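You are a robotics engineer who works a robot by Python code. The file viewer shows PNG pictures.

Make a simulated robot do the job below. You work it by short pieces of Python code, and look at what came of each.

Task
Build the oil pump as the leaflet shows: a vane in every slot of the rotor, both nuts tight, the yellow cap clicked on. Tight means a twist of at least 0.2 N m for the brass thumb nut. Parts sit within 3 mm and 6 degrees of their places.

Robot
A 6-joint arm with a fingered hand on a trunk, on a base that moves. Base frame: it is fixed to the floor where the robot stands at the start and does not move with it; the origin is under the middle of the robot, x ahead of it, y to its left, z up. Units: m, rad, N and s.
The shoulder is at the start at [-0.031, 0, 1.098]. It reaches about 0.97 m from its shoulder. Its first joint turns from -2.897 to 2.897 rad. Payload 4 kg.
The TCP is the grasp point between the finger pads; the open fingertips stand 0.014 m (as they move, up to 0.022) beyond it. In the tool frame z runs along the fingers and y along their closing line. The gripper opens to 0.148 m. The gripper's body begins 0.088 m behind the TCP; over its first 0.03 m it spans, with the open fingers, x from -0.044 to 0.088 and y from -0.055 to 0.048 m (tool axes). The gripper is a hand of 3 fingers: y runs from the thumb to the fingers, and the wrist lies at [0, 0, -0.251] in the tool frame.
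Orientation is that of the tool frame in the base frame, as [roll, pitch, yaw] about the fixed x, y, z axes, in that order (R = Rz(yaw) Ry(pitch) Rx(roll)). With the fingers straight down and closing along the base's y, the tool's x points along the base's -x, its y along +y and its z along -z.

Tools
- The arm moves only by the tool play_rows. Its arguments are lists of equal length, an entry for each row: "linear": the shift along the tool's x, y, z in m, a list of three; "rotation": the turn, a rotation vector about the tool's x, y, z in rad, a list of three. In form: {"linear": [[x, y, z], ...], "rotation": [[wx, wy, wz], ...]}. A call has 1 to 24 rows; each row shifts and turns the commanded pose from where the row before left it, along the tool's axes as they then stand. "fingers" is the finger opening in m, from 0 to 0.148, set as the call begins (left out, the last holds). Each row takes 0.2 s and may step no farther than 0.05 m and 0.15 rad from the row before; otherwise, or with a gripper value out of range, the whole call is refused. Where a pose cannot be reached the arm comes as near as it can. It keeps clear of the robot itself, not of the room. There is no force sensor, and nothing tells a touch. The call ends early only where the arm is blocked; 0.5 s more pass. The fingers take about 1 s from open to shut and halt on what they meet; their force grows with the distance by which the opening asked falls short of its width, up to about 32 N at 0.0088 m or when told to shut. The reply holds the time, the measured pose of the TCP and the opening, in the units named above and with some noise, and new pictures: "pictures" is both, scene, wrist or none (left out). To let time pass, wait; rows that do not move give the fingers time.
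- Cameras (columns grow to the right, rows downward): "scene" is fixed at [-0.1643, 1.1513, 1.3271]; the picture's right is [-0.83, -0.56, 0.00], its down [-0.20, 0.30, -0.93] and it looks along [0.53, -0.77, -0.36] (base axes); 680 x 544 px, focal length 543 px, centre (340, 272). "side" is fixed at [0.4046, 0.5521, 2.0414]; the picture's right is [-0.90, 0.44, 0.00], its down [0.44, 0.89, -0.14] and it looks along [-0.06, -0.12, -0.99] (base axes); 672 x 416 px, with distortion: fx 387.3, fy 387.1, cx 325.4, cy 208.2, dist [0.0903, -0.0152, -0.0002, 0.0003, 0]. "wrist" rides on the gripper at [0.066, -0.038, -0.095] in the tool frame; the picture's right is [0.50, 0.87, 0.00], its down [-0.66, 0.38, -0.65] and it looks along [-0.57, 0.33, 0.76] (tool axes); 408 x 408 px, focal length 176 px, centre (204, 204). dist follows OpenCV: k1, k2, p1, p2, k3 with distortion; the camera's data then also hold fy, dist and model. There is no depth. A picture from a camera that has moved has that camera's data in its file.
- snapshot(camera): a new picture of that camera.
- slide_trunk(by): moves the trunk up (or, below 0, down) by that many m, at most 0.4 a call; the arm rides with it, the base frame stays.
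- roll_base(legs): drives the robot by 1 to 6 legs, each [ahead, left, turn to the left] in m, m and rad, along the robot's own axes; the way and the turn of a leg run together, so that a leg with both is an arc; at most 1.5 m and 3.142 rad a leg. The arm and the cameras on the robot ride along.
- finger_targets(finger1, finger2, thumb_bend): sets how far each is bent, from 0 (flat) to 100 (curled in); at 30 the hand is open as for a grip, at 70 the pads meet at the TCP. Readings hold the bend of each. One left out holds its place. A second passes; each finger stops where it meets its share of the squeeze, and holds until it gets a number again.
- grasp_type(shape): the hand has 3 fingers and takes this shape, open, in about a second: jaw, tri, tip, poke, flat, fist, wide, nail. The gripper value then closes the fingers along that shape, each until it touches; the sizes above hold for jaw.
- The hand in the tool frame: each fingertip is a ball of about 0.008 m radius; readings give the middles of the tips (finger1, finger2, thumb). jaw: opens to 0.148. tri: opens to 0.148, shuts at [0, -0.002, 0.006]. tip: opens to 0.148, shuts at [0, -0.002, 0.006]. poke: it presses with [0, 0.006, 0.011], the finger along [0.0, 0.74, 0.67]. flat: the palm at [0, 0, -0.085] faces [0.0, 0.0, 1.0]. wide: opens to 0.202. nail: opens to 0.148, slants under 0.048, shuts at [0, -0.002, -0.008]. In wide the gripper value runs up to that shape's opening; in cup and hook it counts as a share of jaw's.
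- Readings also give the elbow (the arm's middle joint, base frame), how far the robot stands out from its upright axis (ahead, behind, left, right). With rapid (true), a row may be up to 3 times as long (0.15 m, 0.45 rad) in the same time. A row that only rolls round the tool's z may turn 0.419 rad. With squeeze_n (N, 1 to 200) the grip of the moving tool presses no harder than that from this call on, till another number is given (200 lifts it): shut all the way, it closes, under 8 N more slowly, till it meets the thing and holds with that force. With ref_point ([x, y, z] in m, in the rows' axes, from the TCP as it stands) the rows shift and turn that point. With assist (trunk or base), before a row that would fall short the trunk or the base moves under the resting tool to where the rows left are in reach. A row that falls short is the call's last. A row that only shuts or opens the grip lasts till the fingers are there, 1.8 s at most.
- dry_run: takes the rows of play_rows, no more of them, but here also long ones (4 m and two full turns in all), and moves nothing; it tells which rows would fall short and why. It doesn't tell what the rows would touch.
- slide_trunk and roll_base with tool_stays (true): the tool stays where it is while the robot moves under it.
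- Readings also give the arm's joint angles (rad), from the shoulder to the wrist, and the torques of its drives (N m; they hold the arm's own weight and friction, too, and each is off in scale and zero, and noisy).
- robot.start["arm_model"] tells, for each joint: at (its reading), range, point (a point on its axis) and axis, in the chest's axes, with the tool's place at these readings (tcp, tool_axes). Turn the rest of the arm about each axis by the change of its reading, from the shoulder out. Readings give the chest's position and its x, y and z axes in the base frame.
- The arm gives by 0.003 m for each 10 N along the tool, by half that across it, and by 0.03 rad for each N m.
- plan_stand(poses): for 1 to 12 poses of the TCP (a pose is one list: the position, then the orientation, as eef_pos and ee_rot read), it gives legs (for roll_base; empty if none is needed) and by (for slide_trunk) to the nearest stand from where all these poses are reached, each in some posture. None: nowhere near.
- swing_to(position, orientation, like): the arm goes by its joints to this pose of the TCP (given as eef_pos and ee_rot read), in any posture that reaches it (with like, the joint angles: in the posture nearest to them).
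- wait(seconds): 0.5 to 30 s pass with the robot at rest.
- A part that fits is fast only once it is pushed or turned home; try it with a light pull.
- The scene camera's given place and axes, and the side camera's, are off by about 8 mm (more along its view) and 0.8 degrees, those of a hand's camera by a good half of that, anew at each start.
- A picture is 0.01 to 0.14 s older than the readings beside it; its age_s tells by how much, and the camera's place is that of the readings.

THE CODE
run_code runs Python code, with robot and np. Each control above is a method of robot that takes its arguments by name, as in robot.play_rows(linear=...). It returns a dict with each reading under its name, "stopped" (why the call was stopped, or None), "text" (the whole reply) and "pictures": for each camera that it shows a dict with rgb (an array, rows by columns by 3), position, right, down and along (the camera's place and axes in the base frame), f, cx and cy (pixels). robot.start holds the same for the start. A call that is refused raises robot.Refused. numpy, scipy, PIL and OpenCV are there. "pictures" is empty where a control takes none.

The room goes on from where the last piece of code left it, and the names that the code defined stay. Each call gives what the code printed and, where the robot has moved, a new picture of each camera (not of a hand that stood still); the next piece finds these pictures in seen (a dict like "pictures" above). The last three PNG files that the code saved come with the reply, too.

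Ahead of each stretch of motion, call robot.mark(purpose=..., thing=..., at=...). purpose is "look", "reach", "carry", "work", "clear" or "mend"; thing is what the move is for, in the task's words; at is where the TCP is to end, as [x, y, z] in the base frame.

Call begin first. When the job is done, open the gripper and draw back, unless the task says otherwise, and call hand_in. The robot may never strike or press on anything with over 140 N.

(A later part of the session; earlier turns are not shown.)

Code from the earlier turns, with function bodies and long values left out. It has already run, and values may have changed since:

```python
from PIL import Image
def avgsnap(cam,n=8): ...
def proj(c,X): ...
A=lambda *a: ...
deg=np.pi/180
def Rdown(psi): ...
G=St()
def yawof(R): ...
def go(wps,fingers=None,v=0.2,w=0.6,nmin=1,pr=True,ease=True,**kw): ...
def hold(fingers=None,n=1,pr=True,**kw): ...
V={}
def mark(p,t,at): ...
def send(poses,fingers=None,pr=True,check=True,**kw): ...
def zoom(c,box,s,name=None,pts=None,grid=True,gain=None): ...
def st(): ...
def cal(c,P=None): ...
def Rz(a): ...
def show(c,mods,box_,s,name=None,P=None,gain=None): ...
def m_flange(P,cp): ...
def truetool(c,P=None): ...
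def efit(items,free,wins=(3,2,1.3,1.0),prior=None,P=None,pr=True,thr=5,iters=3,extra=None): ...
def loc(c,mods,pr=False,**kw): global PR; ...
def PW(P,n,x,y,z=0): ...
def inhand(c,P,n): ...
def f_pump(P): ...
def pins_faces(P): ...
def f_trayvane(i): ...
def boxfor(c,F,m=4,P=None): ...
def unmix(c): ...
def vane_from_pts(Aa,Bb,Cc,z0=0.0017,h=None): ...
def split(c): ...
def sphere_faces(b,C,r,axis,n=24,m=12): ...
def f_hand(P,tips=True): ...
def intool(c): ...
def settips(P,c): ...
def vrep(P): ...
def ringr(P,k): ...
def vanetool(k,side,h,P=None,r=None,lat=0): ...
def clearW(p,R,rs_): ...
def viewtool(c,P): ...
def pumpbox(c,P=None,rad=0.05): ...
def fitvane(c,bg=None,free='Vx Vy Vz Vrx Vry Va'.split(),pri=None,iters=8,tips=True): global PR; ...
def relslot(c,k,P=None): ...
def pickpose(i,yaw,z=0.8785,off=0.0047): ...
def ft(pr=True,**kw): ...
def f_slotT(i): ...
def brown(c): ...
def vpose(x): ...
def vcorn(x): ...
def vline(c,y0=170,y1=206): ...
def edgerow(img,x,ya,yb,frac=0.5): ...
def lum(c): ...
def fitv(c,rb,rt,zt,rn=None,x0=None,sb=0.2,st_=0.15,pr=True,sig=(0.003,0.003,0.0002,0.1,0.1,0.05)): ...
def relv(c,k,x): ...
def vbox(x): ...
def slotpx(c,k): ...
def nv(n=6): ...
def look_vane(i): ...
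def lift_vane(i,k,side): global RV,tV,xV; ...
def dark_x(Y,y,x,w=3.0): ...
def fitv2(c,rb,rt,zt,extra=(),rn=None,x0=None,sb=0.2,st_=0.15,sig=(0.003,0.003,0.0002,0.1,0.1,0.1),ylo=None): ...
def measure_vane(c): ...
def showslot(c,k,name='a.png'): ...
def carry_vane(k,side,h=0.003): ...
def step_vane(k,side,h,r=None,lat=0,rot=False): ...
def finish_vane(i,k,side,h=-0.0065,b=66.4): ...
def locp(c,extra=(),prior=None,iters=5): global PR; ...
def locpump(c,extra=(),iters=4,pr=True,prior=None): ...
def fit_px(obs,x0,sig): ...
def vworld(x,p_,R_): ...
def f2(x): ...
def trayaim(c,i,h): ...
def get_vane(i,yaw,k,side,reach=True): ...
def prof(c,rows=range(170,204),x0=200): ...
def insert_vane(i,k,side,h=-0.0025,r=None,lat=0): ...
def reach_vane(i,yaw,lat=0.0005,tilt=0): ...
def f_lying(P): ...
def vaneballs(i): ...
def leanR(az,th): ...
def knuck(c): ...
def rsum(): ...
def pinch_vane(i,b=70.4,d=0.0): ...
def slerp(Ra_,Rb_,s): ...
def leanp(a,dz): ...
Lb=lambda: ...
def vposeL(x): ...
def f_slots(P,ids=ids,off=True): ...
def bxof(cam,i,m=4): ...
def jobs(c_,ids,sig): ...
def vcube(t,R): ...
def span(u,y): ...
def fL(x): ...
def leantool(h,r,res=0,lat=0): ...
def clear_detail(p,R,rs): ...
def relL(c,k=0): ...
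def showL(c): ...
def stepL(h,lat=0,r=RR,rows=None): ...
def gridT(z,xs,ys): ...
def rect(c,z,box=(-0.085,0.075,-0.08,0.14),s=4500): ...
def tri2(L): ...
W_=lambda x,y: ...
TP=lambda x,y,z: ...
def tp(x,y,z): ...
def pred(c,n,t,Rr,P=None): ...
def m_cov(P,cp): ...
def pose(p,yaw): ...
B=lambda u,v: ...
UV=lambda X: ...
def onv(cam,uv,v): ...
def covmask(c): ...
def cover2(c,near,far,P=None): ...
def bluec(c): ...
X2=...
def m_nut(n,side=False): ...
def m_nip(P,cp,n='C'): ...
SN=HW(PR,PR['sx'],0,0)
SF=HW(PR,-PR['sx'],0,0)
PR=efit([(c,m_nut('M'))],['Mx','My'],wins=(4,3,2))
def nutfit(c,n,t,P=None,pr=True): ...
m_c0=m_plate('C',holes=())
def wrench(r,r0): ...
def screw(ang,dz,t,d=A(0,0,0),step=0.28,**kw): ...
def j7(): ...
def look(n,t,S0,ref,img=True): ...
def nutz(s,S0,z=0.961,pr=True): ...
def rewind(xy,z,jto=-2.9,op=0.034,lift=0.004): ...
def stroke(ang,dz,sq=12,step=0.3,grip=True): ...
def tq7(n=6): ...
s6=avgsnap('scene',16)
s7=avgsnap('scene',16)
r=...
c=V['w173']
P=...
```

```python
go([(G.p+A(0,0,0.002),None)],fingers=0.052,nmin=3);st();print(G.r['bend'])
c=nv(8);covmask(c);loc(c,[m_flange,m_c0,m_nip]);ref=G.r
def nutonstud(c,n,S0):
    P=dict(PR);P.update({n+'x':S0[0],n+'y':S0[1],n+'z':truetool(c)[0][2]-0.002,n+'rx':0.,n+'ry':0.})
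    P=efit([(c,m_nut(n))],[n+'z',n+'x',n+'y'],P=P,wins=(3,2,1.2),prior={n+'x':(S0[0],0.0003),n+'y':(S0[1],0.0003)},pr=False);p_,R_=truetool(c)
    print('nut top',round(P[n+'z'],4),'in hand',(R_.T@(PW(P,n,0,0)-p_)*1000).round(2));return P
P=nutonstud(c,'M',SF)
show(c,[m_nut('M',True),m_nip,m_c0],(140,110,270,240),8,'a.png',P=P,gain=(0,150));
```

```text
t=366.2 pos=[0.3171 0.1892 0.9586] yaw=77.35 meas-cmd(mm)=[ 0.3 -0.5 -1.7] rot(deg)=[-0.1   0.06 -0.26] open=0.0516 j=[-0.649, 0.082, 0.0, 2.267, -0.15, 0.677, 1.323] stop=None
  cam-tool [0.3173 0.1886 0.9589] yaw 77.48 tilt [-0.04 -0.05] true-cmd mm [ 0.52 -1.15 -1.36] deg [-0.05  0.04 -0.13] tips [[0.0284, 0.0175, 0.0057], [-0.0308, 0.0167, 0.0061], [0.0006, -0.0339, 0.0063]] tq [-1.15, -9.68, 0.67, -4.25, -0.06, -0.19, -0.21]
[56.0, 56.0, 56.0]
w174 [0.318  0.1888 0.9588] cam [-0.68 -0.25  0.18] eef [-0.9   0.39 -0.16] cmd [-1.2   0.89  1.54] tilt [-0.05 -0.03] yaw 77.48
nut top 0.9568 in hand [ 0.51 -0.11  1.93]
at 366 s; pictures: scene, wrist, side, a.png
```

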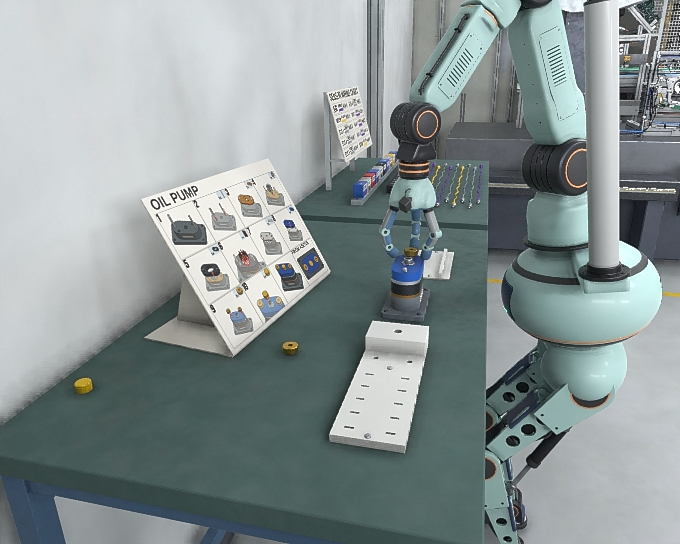

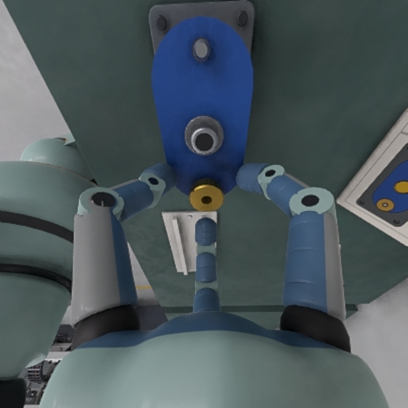

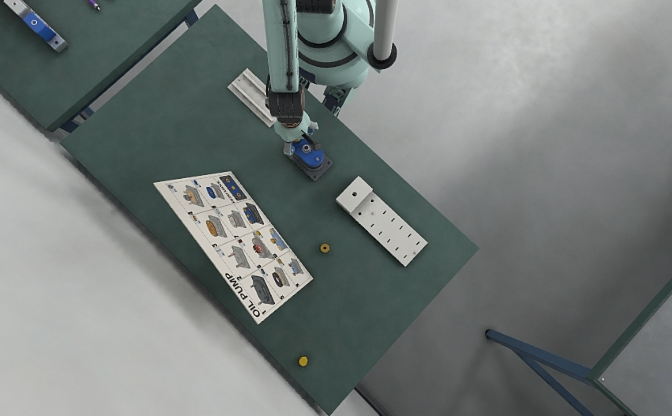

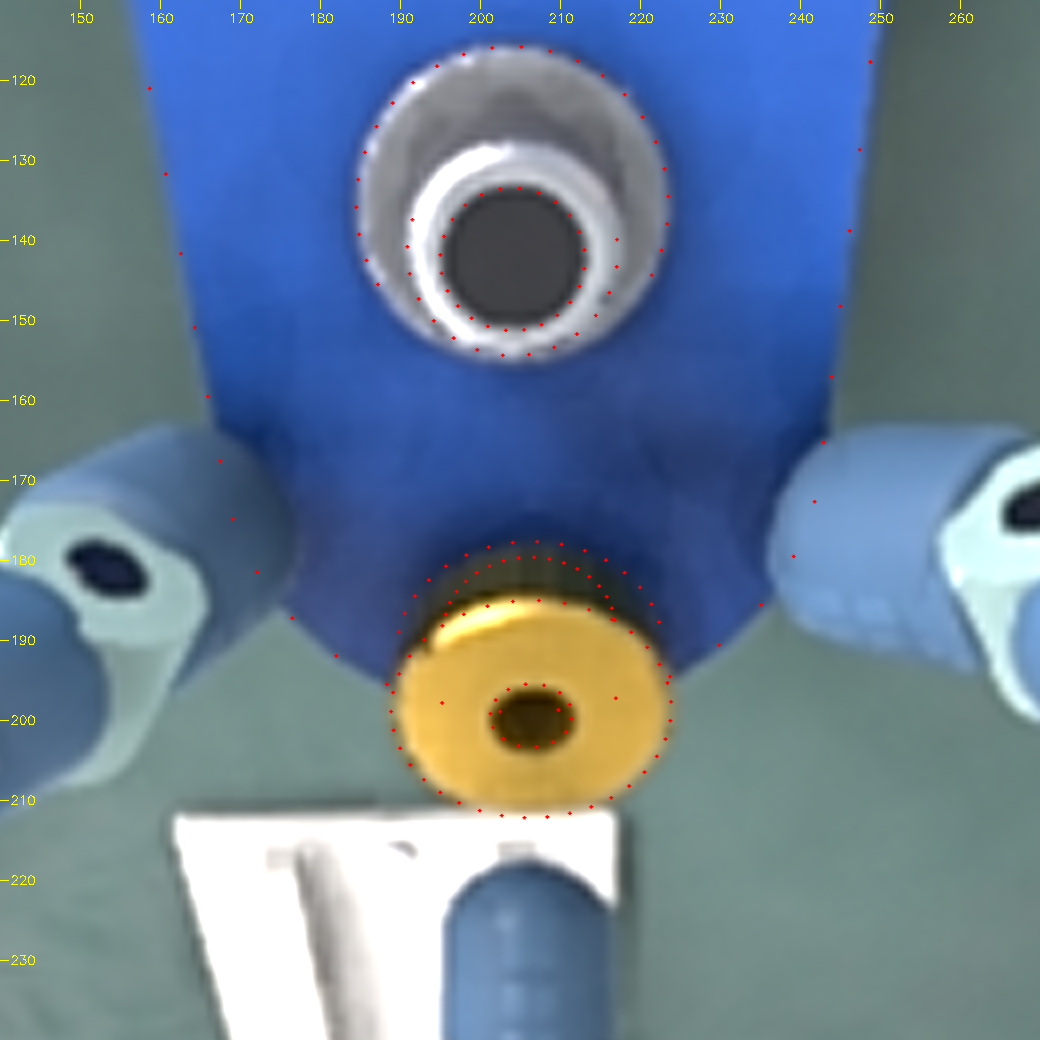

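```python
def back(ang,p,op=0.035):
    n=max(int(np.ceil(ang/0.35)),2);p0,R0=G.p.copy(),G.R.copy()
    ps=[(p0,R0)]*(op>G.r['opening']+0.003)+[(p0+(p-p0)*k/n,Rz(ang*k/n)@R0) for k in range(1,n+1)]
    return send(ps,fingers=op,check=False,rapid=True,pr=False)
def info():
    r=G.r;tp=np.array(r['fingertips']);print(r['clock'],'yaw',round(yawof(G.R)/deg,1),'twist',round(r['joint torques'][6]+0.15,2),'r',(np.hypot(tp[:,0],tp[:,1])*1000).round(1),'ang',np.degrees(np.arctan2(tp[:,1],tp[:,0])).round(0),'z',(tp[:,2]*1000).round(1),'open',r['opening'],'F',wrench(r,ref)[0])
    return r['joint torques'][6]+0.15
mark('work','brass thumb nut',SF+A(0,0,0.959))
back(115*deg-yawof(G.R),A(0.3167,0.1900,0.9600));ref=G.r;info()
for k in range(4):
    stroke(0.30,0,sq=12,step=0.15,grip=(k==0));tw=info()
    if tw>0.1: break
```

```text
367.1 yaw 115.0 twist -0.02 r [21.6 19.7 20. ] ang [ 30. 150. -89.] z [4.  4.4 5.2] open 0.0346 F [0. 0. 0.]
t=368.9 pos=[0.3168 0.1898 0.9571] yaw=97.75 meas-cmd(mm)=[ 0.1 -0.2 -2.9] rot(deg)=[-0.14  0.19 -0.06] open=0.0272 j=[-0.649, 0.086, 0.0, 2.267, -0.15, 0.675, 0.967] stop=None
368.9 yaw 97.8 twist 0.18 r [20.2 18.5 18.5] ang [ 21. 145. -90.] z [4.  4.4 5.3] open 0.0272 F [-0.6 -3.3 -1.6]
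at 369 s; pictures: scene, wrist, side
```

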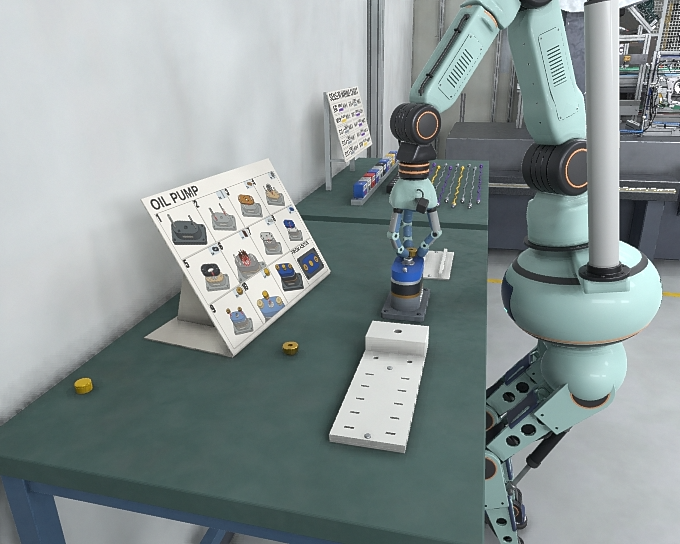

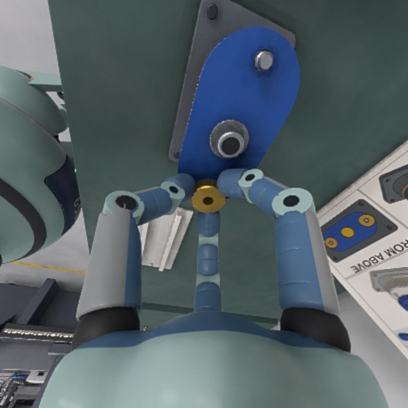

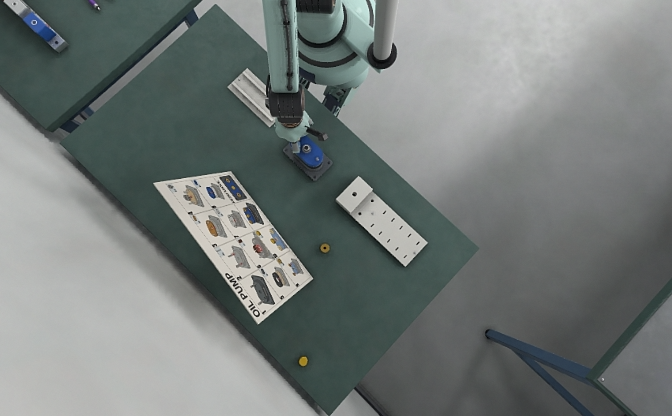

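```python
for k in range(4):
    stroke(0.15,0,sq=12,step=0.15,grip=False);tw=info()
    if tw>0.33: break
```

```text
t=369.8 pos=[0.3167 0.1899 0.9572] yaw=89.61 meas-cmd(mm)=[ 0.  -0.1 -2.8] rot(deg)=[-0.23 -0.03  0.39] open=0.0272 j=[-0.649, 0.082, 0.0, 2.271, -0.155, 0.67, 1.115] stop=None
369.8 yaw 89.2 twist 0.24 r [20.5 18.3 18.5] ang [ 25. 147. -90.] z [3.7 4.  5.3] open 0.0272 F [-1.5 -1.6 -1.3]
t=370.7 pos=[0.3154 0.1897 0.9577] yaw=80.84 meas-cmd(mm)=[-1.3 -0.3 -2.3] rot(deg)=[-0.12 -0.02  0.22] open=0.0265 j=[-0.651, 0.084, 0.0, 2.269, -0.15, 0.675, 1.264] stop=None
370.7 yaw 80.6 twist 0.11 r [20.7 17.6 18.5] ang [ 32. 164. -90.] z [4.1 4.8 5.3] open 0.0265 F [-3.  -0.8 -0.6]
t=371.5 pos=[0.3152 0.1898 0.9579] yaw=72.19 meas-cmd(mm)=[-1.5 -0.2 -2.1] rot(deg)=[-0.16  0.08  0.16] open=0.0265 j=[-0.653, 0.082, 0.0, 2.271, -0.154, 0.672, 1.421] stop=None
371.5 yaw 72.0 twist 0.11 r [19.7 18.  16.1] ang [ 26. 155. -92.] z [4.  4.3 5.1] open 0.0265 F [-4.5  0.1  0.3]
t=372.3 pos=[0.3151 0.1902 0.9579] yaw=63.66 meas-cmd(mm)=[-1.6  0.2 -2.1] rot(deg)=[-0.27  0.1   0.22] open=0.0265 j=[-0.651, 0.086, 0.0, 2.265, -0.148, 0.679, 1.564] stop=None
372.3 yaw 63.4 twist 0.24 r [20.2 18.2 16.1] ang [ 20. 148. -92.] z [4.2 4.3 5.1] open 0.0265 F [-5.9 -0.7 -1.2]
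at 372 s; pictures: scene, wrist, side
```

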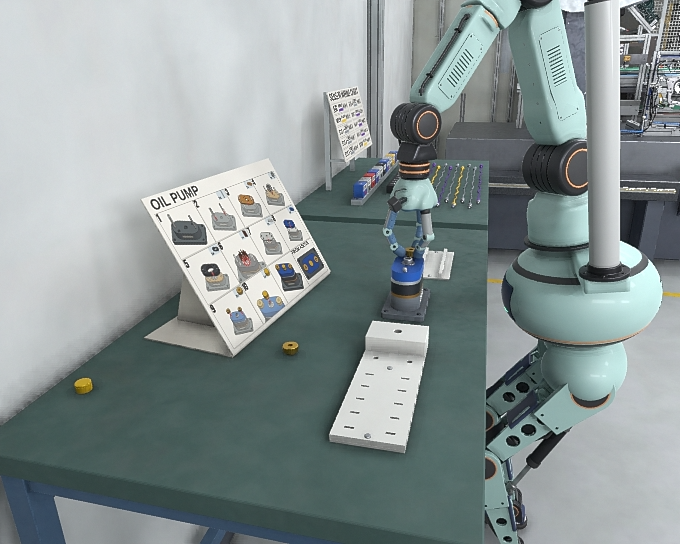

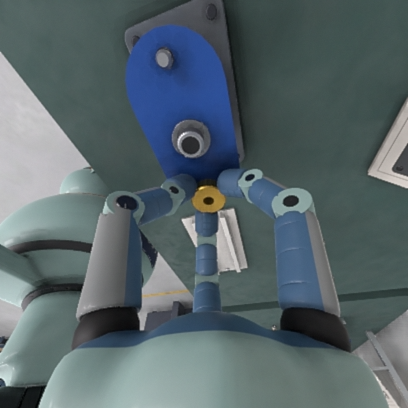

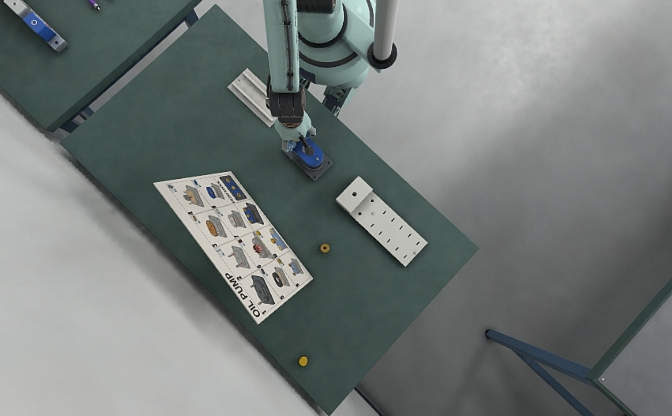

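```python
for k in range(3):
    stroke(0.13,0,sq=18,step=0.15,grip=(k==0));tw=info()
    if tw>0.33: break
```

```text
t=373.3 pos=[0.3156 0.1915 0.9561] yaw=56.09 meas-cmd(mm)=[-1.1  1.5 -3.9] rot(deg)=[-0.29  0.08  0.11] open=0.027 j=[-0.653, 0.087, 0.0, 2.265, -0.152, 0.675, 1.7] stop=None
373.3 yaw 56.0 twist 0.26 r [19.7 18.2 17.2] ang [ 23. 148. -88.] z [4.7 4.3 3.6] open 0.027 F [-5.8  1.4 -0.8]
t=374.3 pos=[0.3159 0.1905 0.9576] yaw=48.76 meas-cmd(mm)=[-0.8  0.5 -2.4] rot(deg)=[ 0.02 -0.06  0.22] open=0.0271 j=[-0.649, 0.082, 0.0, 2.271, -0.15, 0.668, 1.826] stop=None
374.3 yaw 48.5 twist 0.2 r [18.9 18.3 17.2] ang [ 47. 148. -89.] z [3.  4.  4.8] open 0.0271 F [-3.8 -0.2 -0.2]
t=375.1 pos=[0.3162 0.1898 0.9563] yaw=41.37 meas-cmd(mm)=[-0.5 -0.2 -3.7] rot(deg)=[-0.07 -0.06  0.28] open=0.0268 j=[-0.651, 0.082, 0.0, 2.269, -0.152, 0.674, 1.955] stop=None
375.1 yaw 41.1 twist 0.24 r [20.3 17.4 17.8] ang [ 38. 145. -92.] z [4.  3.2 4.7] open 0.0268 F [-2.3 -2.4  0.1]
at 375 s; pictures: scene, wrist, side
```

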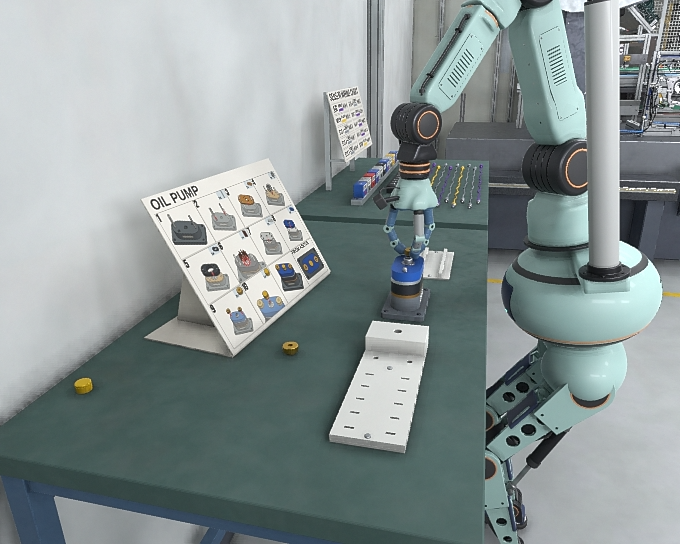

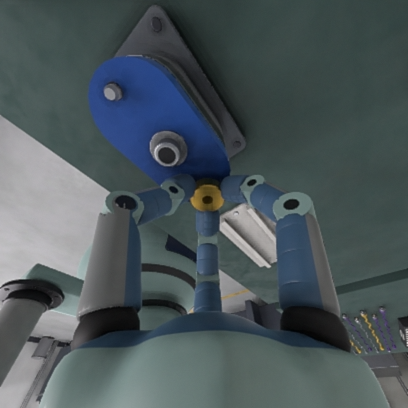

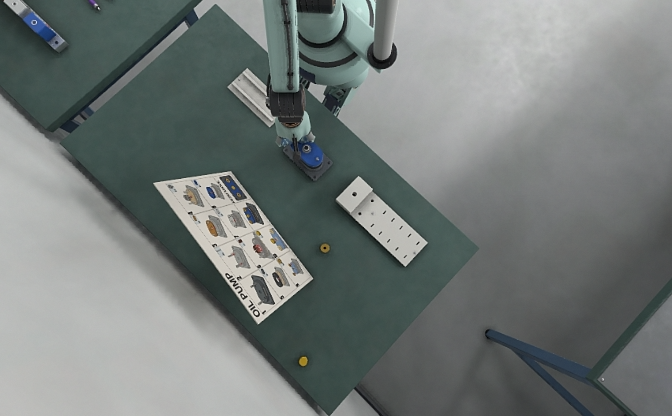

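```python
for p,R,r in G.log[-11:]: print(r['clock'],p.round(4),r['eef_pos'],r['opening'],r['bend'],r['fingertips'],r['joint torques'])
c=nv(8);covmask(c);loc(c,[m_flange,m_c0,m_nip]);P=nutonstud(c,'M',SF)
zoom(c,(150,150,270,250),8,'a.png',gain=(0,170));
s8=avgsnap('scene',16);zoom(s8,(380,215,440,275),15,'b.png');
Image.fromarray(np.hstack([zoom(V[n],(100,150,320,290),2.4) for n in ('w170','w175')])).save('c.png')
```

```text
365.1 [0.3168 0.1897 0.9583] [0.3177, 0.192, 0.9557] 0.0352 [65.0, 65.0, 61.0] [[0.0161, 0.0094, 0.0021], [-0.0167, 0.01, 0.0022], [-0.0002, -0.0198, 0.0029]] [-1.36, -9.41, 0.67, -3.66, -0.28, 0.13, -0.13]
366.2 [0.3168 0.1897 0.9603] [0.3171, 0.1892, 0.9586] 0.0516 [56.0, 56.0, 56.0] [[0.0284, 0.0175, 0.0057], [-0.0308, 0.0167, 0.0061], [0.0006, -0.0339, 0.0063]] [-1.15, -9.68, 0.67, -4.25, -0.06, -0.19, -0.21]
367.1 [0.3167 0.19   0.96  ] [0.3173, 0.19, 0.9576] 0.0346 [63.0, 64.0, 61.0] [[0.0186, 0.0109, 0.004], [-0.0171, 0.0098, 0.0044], [0.0004, -0.02, 0.0052]] [-1.12, -9.3, 0.58, -4.37, -0.14, -0.27, -0.17]
368.9 [0.3167 0.19   0.96  ] [0.3168, 0.1898, 0.9571] 0.0272 [64.0, 65.0, 64.0] [[0.0189, 0.0072, 0.004], [-0.0152, 0.0106, 0.0044], [0.0, -0.0185, 0.0053]] [-1.23, -10.26, 0.58, -6.33, 0.05, -1.08, 0.03]
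369.8 [0.3167 0.19   0.96  ] [0.3167, 0.1899, 0.9572] 0.0272 [64.0, 65.0, 64.0] [[0.0185, 0.0088, 0.0037], [-0.0153, 0.0101, 0.004], [0.0, -0.0185, 0.0053]] [-0.33, -9.51, 0.73, -6.17, -0.18, -0.79, 0.09]
370.7 [0.3167 0.19   0.96  ] [0.3154, 0.1897, 0.9577] 0.0265 [64.0, 66.0, 64.0] [[0.0175, 0.011, 0.0041], [-0.0169, 0.0049, 0.0048], [0.0, -0.0185, 0.0053]] [-0.34, -9.42, 0.58, -5.95, -0.49, -0.78, -0.04]
371.5 [0.3167 0.19   0.96  ] [0.3152, 0.1898, 0.9579] 0.0265 [64.0, 65.0, 64.0] [[0.0177, 0.0087, 0.004], [-0.0164, 0.0075, 0.0043], [-0.0005, -0.0161, 0.0051]] [0.74, -9.57, 0.65, -5.67, -0.74, -0.74, -0.04]
372.3 [0.3167 0.19   0.96  ] [0.3151, 0.1902, 0.9579] 0.0265 [64.0, 65.0, 64.0] [[0.0189, 0.007, 0.0042], [-0.0155, 0.0096, 0.0043], [-0.0005, -0.0161, 0.0051]] [1.33, -10.81, 0.59, -6.56, -0.85, -1.09, 0.09]
373.3 [0.3167 0.19   0.96  ] [0.3156, 0.1915, 0.9561] 0.027 [65.0, 65.0, 64.0] [[0.0182, 0.0076, 0.0047], [-0.0155, 0.0096, 0.0043], [0.0005, -0.0172, 0.0036]] [1.36, -9.91, 0.62, -5.85, -1.01, -0.61, 0.11]
374.3 [0.3167 0.19   0.96  ] [0.3159, 0.1905, 0.9576] 0.0271 [65.0, 65.0, 64.0] [[0.0129, 0.0138, 0.003], [-0.0155, 0.0098, 0.004], [0.0004, -0.0172, 0.0048]] [0.14, -10.31, 0.59, -5.39, -0.65, -0.75, 0.05]
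375.1 [0.3167 0.19   0.96  ] [0.3162, 0.1898, 0.9563] 0.0268 [65.0, 66.0, 64.0] [[0.016, 0.0125, 0.004], [-0.0142, 0.01, 0.0032], [-0.0006, -0.0178, 0.0047]] [-0.7, -10.39, 0.59, -5.69, -0.27, -1.08, 0.09]
w175 [0.3165 0.1886 0.9588] cam [-0.05 -0.6  -1.05] eef [-0.26  1.18 -2.54] cmd [0.24 1.38 1.16] tilt [ 0.03 -0.07] yaw 41.35
nut top 0.9573 in hand [1.4  0.47 1.52]
at 375 s; pictures: a.png, b.png, c.png
```

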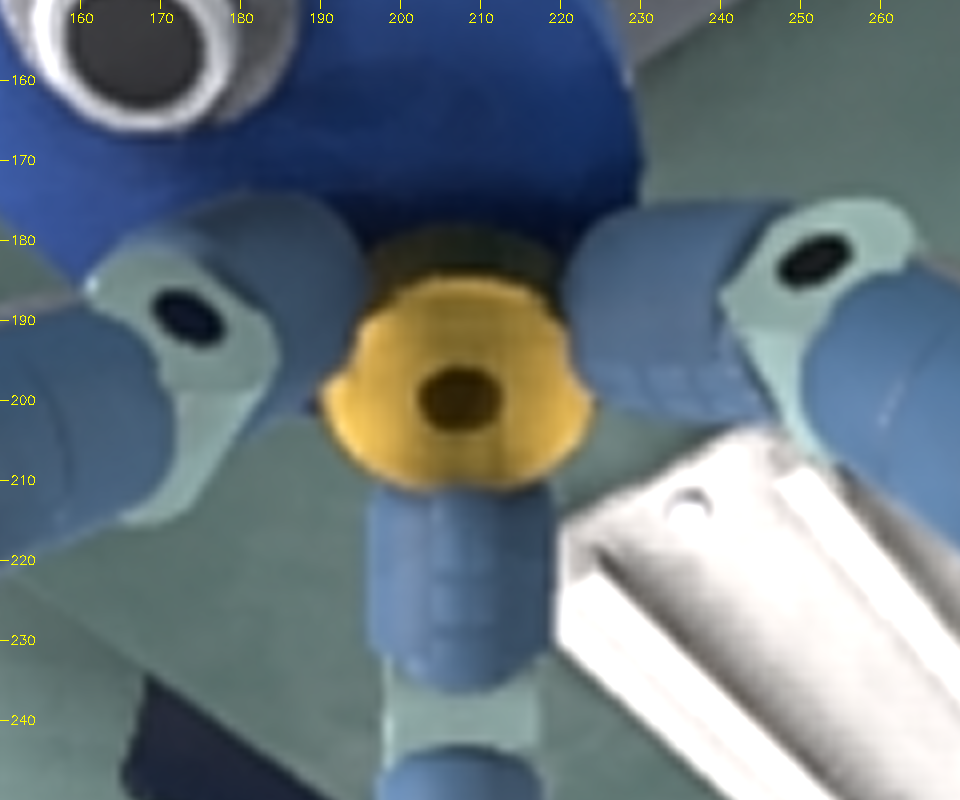

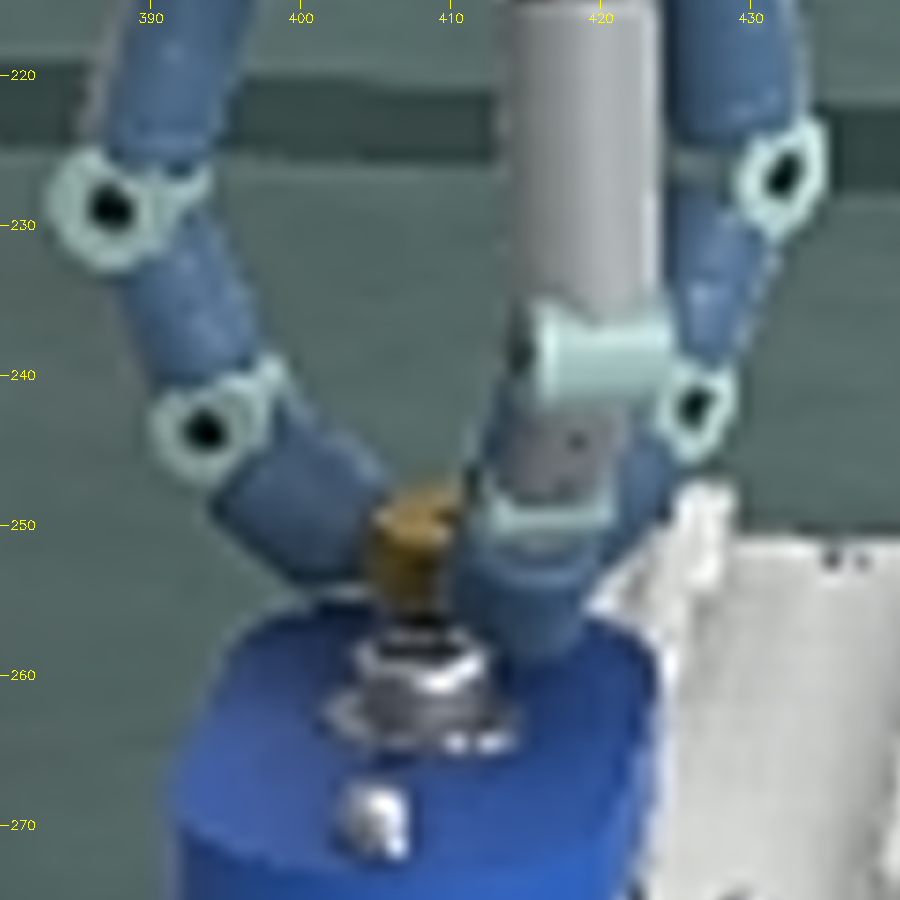

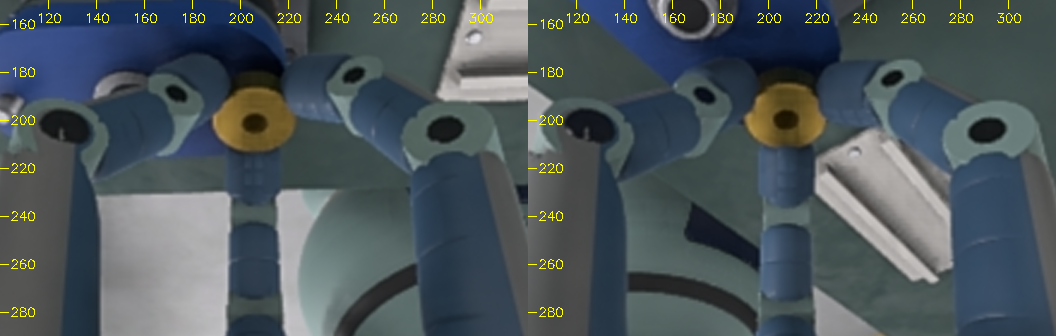

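```python
stroke(0.16,0,sq=25,step=0.16,grip=True);tw=info()
if 0.15<tw<0.3:
    stroke(0.12,0,sq=25,step=0.16,grip=False);tw=info()
mark('clear','brass thumb nut',G.p+A(0,0,0.03))
hold(fingers=0.034,squeeze_n=12);info()
```

```text
t=376.0 pos=[0.3159 0.1894 0.9561] yaw=32.49 meas-cmd(mm)=[-0.8 -0.6 -3.9] rot(deg)=[-0.06  0.37  0.57] open=0.0269 j=[-0.646, 0.084, 0.0, 2.269, -0.141, 0.674, 2.098] stop=None
376.0 yaw 31.9 twist 0.32 r [19.7 16.5 17.8] ang [ 30. 142. -92.] z [4.  3.5 4.7] open 0.0269 F [-3.6 -3.8 -0.7]
t=376.9 pos=[0.3174 0.1899 0.9571] yaw=32.14 meas-cmd(mm)=[ 0.7 -0.1 -2.9] rot(deg)=[0.03 0.22 0.22] open=0.0322 j=[-0.646, 0.086, 0.0, 2.265, -0.143, 0.675, 2.107] stop=None
376.9 yaw 31.9 twist 0.04 r [21.7 20.  22.9] ang [ 30. 144. -88.] z [4.8 4.4 4.4] open 0.0322 F [-0.4 -0.5  1.1]
at 377 s; pictures: scene, wrist, side
```

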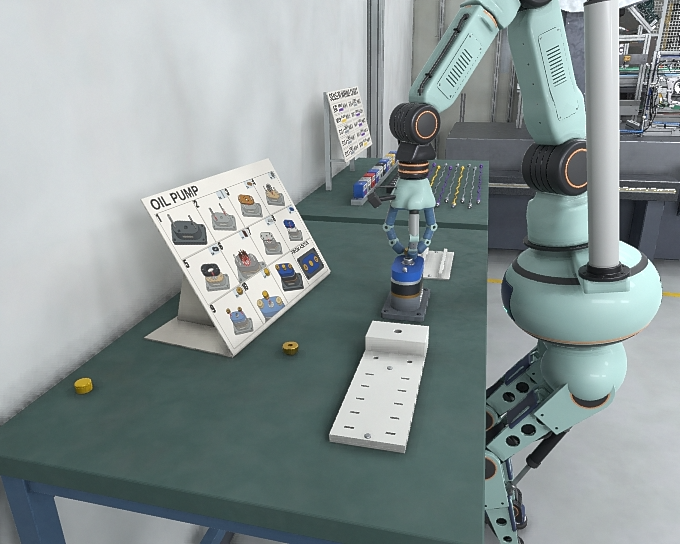

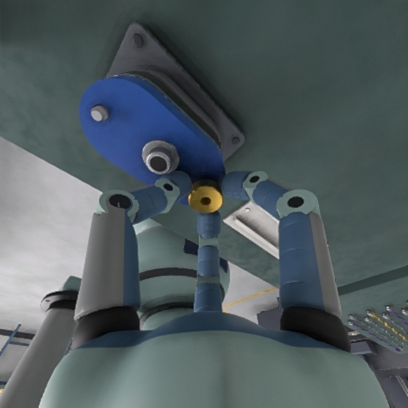

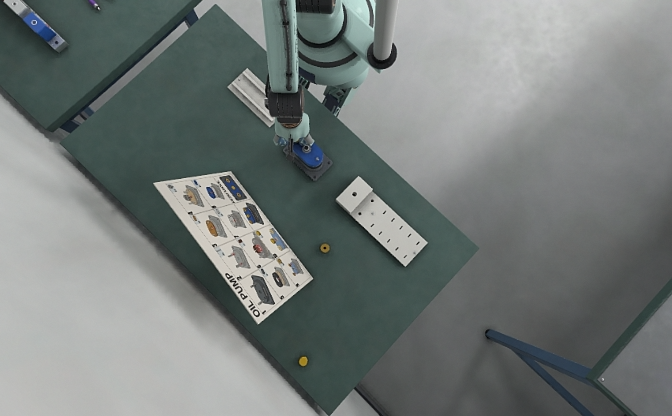

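```python
pg=A(X2[0],X2[1],0.897)
wps=[(G.p+A(0,0,0.035),None,0.08),(A(0.345,0.33,0.995),Rdown(100*deg)),(A(0.378,0.49,0.95),Rdown(170*deg)),(pg,Rdown(180*deg),0.1)]
mark('reach','brass thumb nut',A(X2[0],X2[1],0.868))
go(wps,fingers=0.052,v=0.2,w=0.68);st()
c=nv(8)
PR=efit([(c,m_nut('N'))],['Nx','Ny'],wins=(4,3,2))
P=efit([(c,m_nut('N'))],['Nx','Ny','nR','nr'],wins=(2,1.3,1));t,_=inhand(c,P,'N')
show(c,[m_nut('N',True)],None,14,'a.png',P=P);
```

```text
t=382.7 pos=[0.3835 0.5131 0.8935] yaw=179.79 meas-cmd(mm)=[ 0.84  0.91 -3.5 ] rot(deg)=[-0.43  0.06 -0.21] open=0.0526 j=[-0.826, 0.942, 0.0, 0.946, -0.127, 1.157, -0.351] stop=None
  cam-tool [0.3844 0.5117 0.8946] yaw 179.66 tilt [-0.09 -0.5 ] true-cmd mm [ 1.72 -0.51 -2.42] deg [-0.5   0.09 -0.34] tips [[0.029, 0.0175, 0.006], [-0.0295, 0.0173, 0.0059], [0.0002, -0.0342, 0.0048]] tq [-3.15, -23.09, 0.72, -5.65, -0.18, -0.29, -0.1]
Nx=0.38237(0.07) Ny=0.51160(0.06)
rms [(50, 0.33)]
Nx=0.38228(0.08) Ny=0.51156(0.07) nR=0.01359(0.06) nr=0.00414(0.12)
rms [(50, 0.31)]
in hand mm [ 2.05  0.12 29.18] rot deg [ -0.13   0.78 179.66]
at 383 s; pictures: scene, wrist, side, a.png
```

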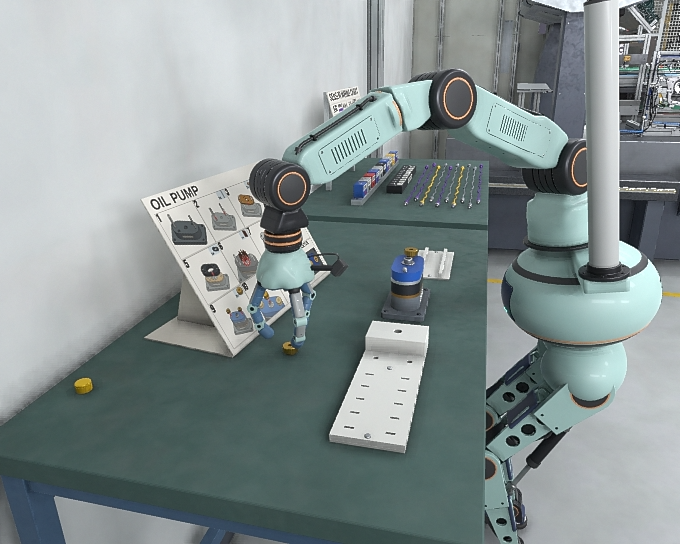

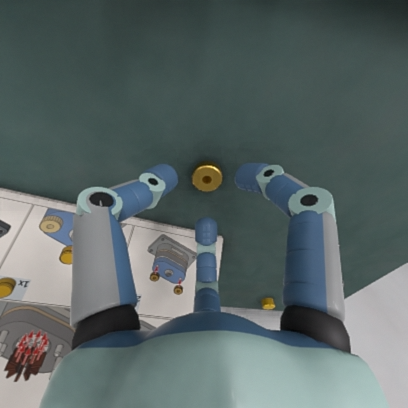

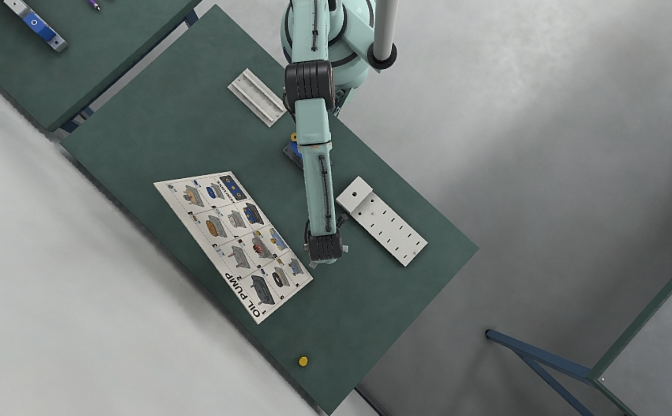

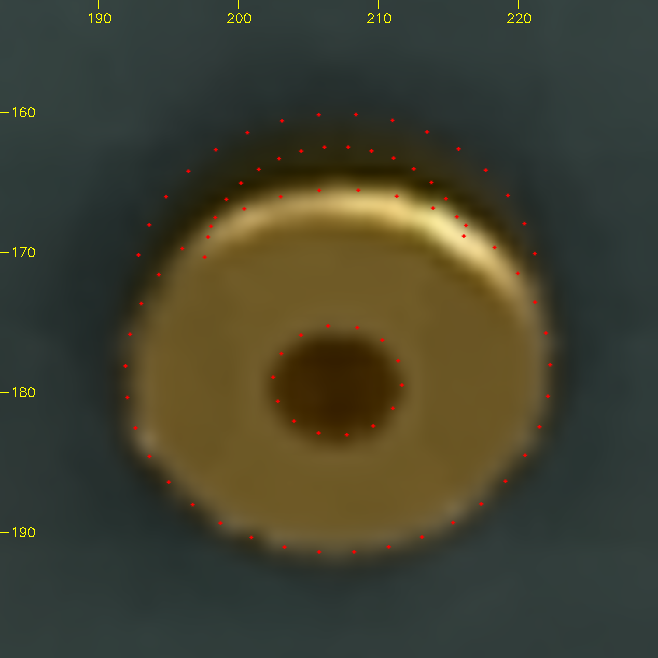

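```python
p=G.p+G.R@(t-A(0,0,0.0026))
go([(p,None)],v=0.06);st()
hold(fingers=0.0,squeeze_n=12,n=2);st()
c=nv(8)
P,t=nutfit(c,'N',A(0,0,0.0025))
show(c,[m_nut('N')],(155,155,255,255),9,'a.png',P=P);
```

```text
t=384.0 pos=[0.3818 0.5113 0.868 ] yaw=179.56 meas-cmd(mm)=[ 1.19 -1.01 -2.42] rot(deg)=[-0.38  0.06 -0.43] open=0.0526 j=[-0.824, 0.974, 0.0, 0.963, -0.131, 1.11, -0.346] stop=None
  cam-tool [0.3822 0.5098 0.8671] yaw 179.70 tilt [-0.01 -0.38] true-cmd mm [ 1.57 -2.48 -3.28] deg [-0.38  0.01 -0.3 ] tips [[0.029, 0.0175, 0.006], [-0.0295, 0.0173, 0.0059], [0.0002, -0.0342, 0.0048]] tq [-2.99, -22.95, 0.56, -5.6, -0.14, -0.27, -0.18]
t=385.7 pos=[0.3819 0.5112 0.8676] yaw=179.56 meas-cmd(mm)=[ 1.29 -1.11 -2.82] rot(deg)=[-0.38  0.06 -0.43] open=0.0229 j=[-0.824, 0.974, 0.0, 0.965, -0.131, 1.108, -0.346] stop=None
  cam-tool [0.3823 0.5098 0.8668] yaw 179.71 tilt [-0.01 -0.36] true-cmd mm [ 1.67 -2.54 -3.67] deg [-0.36  0.01 -0.29] tips [[0.0174, 0.0094, 0.0058], [-0.0159, 0.0085, 0.0054], [0.0005, -0.0187, 0.0058]] tq [-3.17, -23.08, 0.59, -6.2, -0.15, -0.21, -0.16]
Nx=0.38176(0.33) Ny=0.50970(0.23) Nz=0.86452(0.48)
rms [(30, 0.35)]
nut in hand [ 0.52 -0.05  2.24]
at 386 s; pictures: scene, wrist, side, a.png
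```

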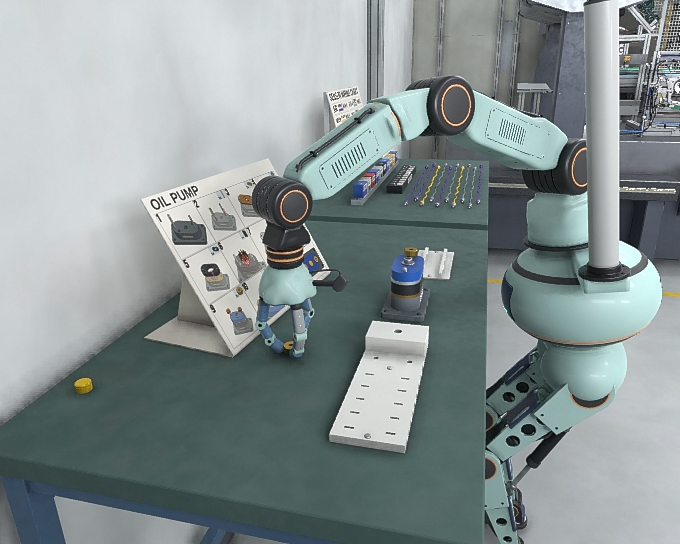

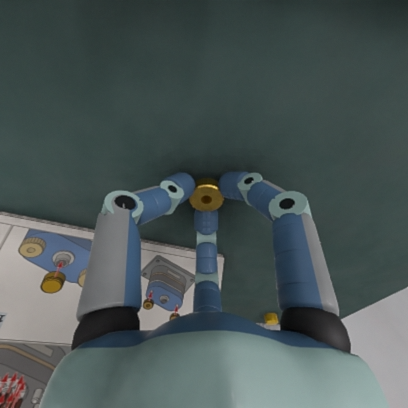

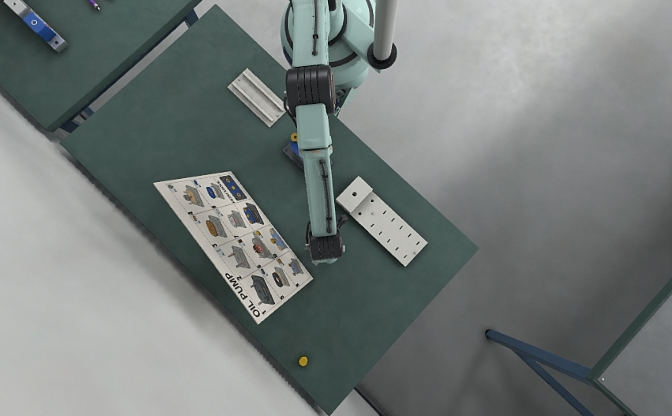

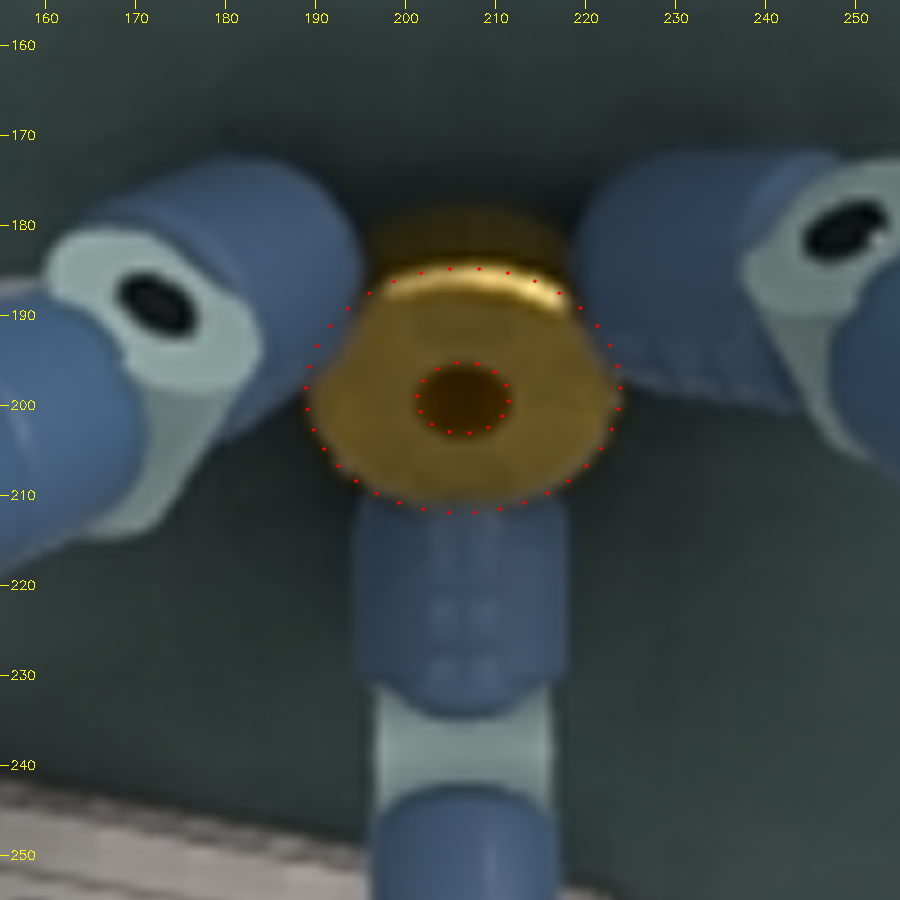

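```python
Rg=Rdown(328*deg);pg=SN+A(0,0,0.9745)-Rg@t-A(0.0010,-0.0005,-0.0015)
wps=[(G.p+A(-0.004,-0.008,0.04),Rdown(188*deg),0.1),(A(0.325,0.36,0.992),Rdown(280*deg)),(pg+A(0.003,0.005,0.01),Rg),(pg,Rg,0.05)]
mark('carry','brass thumb nut',SN+A(0,0,0.965))
go(wps,v=0.18,w=0.68);st();ref=G.r
c=nv(8);covmask(c)
loc(c,[m_flange,m_c0])
P,t=nutfit(c,'N',t);print('nut-stud mm',((PW(P,'N',0,0)-SN)*1000).round(2))
show(c,[m_nut('N'),m_flange,m_c0,m_nip],(100,70,330,300),4.5,'a.png',P=P);
```

```text
t=390.7 pos=[0.287  0.2728 0.9748] yaw=-32.20 meas-cmd(mm)=[ 0.25 -0.94 -3.44] rot(deg)=[-0.06 -0.03 -0.2 ] open=0.0225 j=[-0.831, 0.19, 0.0, 2.068, -0.162, 0.785, -2.869] stop=None
  cam-tool [0.2889 0.2721 0.9753] yaw -32.15 tilt [ 0.   -0.01] true-cmd mm [ 2.16 -1.59 -2.94] deg [-0.01 -0.   -0.15] tips [[0.0174, 0.0094, 0.0058], [-0.0151, 0.0088, 0.0068], [0.0005, -0.0187, 0.0058]] tq [-1.35, -11.63, 0.72, -4.96, -0.16, -0.25, -0.13]
w178 [0.2883 0.273  0.9754] cam [ 0.65 -0.85 -0.08] eef [-1.25 -0.2  -0.58] cmd [-1.51  0.74  2.85] tilt [-0. -0.] yaw -32.16
Nx=0.28865(0.41) Ny=0.27261(0.09) Nz=0.97278(0.50)
rms [(30, 0.33)]
nut in hand [0.54 0.11 2.6 ]
nut-stud mm [  0.44  -0.39 972.78]
at 391 s; pictures: scene, wrist, side, a.png
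```

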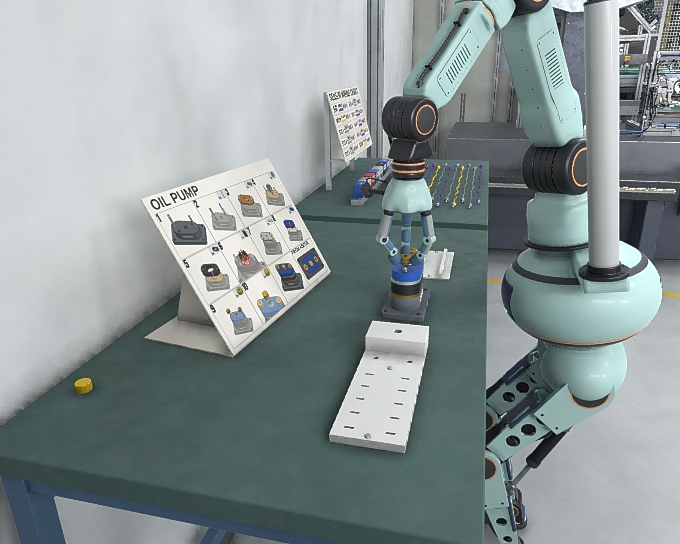

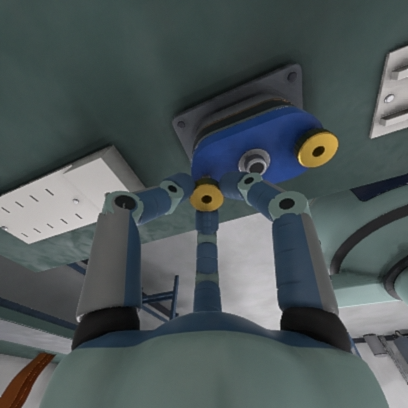

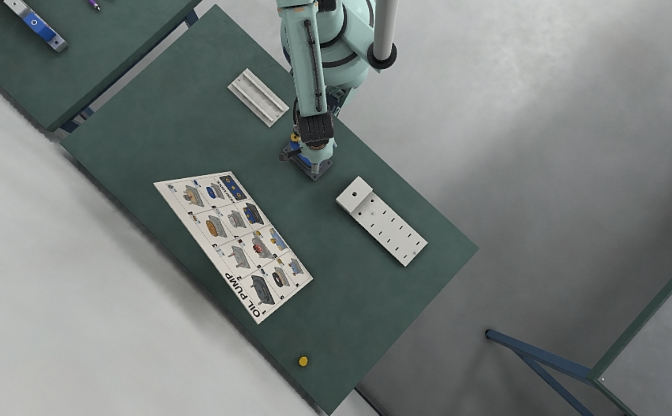

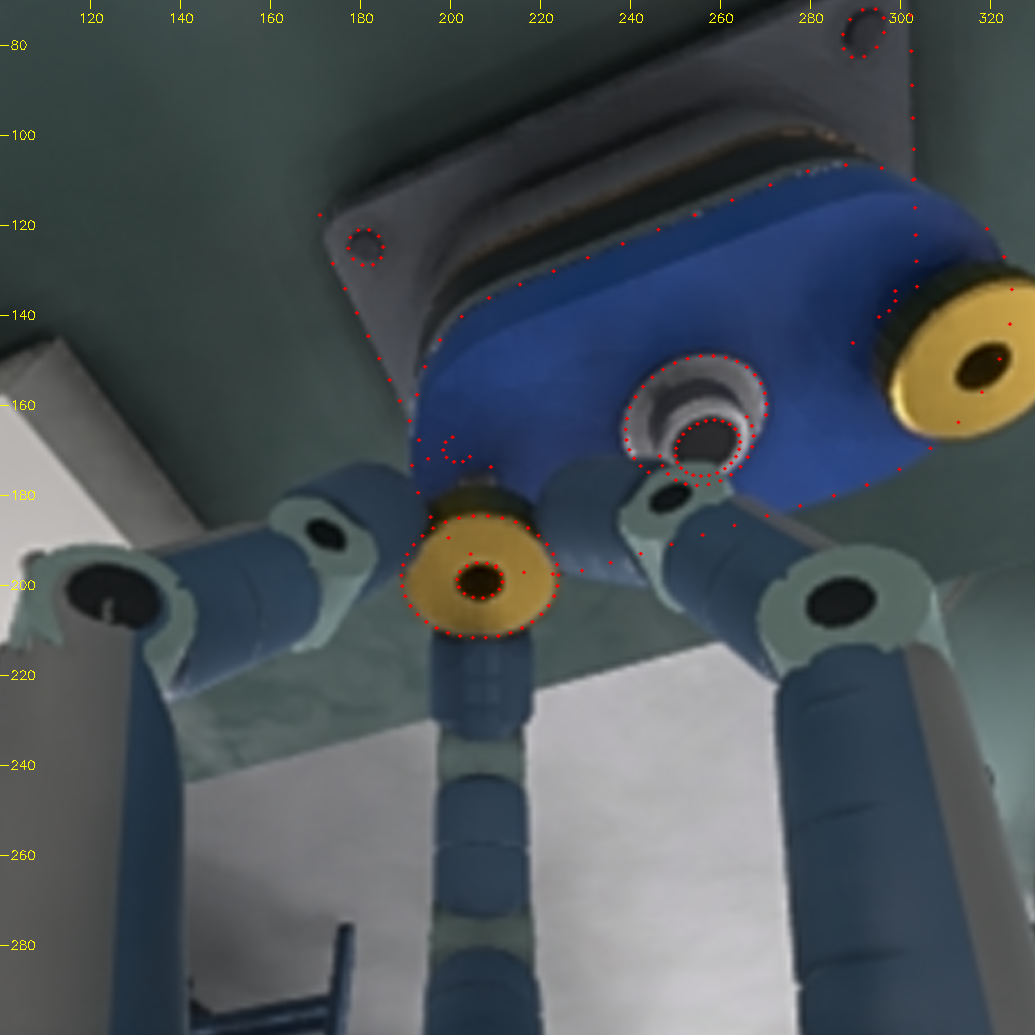

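```python
p_,R_=truetool(c);pn=p_+R_@t
d=SN-pn;d[2]=0
p1=G.p+d+A(0,0,0.967-pn[2]);p2=G.p+d+A(0,0,0.9608-pn[2])
go([(p1,None,0.025),(p2,None,0.012)]);st()
c,P,t2=look('N',t,SN,ref)
s0=avgsnap('scene',16);zoom(s0,(385,245,425,285),18,'b.png',pts=proj(cal(s0),np.array([SN+A(0,0,z) for z in(0.9567,0.9617)])));
```

```text
t=392.3 pos=[0.2864 0.2732 0.9635] yaw=-32.31 meas-cmd(mm)=[ 0.09 -0.93 -2.76] rot(deg)=[-0.06 -0.03 -0.31] open=0.0226 j=[-0.829, 0.211, 0.0, 2.079, -0.168, 0.756, -2.862] stop=None
  cam-tool [0.2882 0.2723 0.9632] yaw -32.25 tilt [ 0.09 -0.01] true-cmd mm [ 1.84 -1.87 -3.08] deg [-0.01 -0.09 -0.25] tips [[0.0147, 0.0107, 0.0062], [-0.0151, 0.0088, 0.0068], [0.0005, -0.0187, 0.0058]] tq [-2.14, -12.06, 0.61, -4.93, -0.08, -0.55, -0.14]
w179 [0.2875 0.2733 0.9635] cam [ 0.68 -1.03 -0.36] eef [-1.07 -0.1  -0.04] cmd [-1.16  0.83  2.72] tilt [0.08 0.  ] yaw -32.25
nut in hand [0.39 0.37 2.58]
nut-stud mm [ -0.61  -0.23 960.96] force (array([ 0.3, -1.3,  0.5]), np.float64(-0.01))
at 392 s; pictures: scene, wrist, side, a.png, b.png
```

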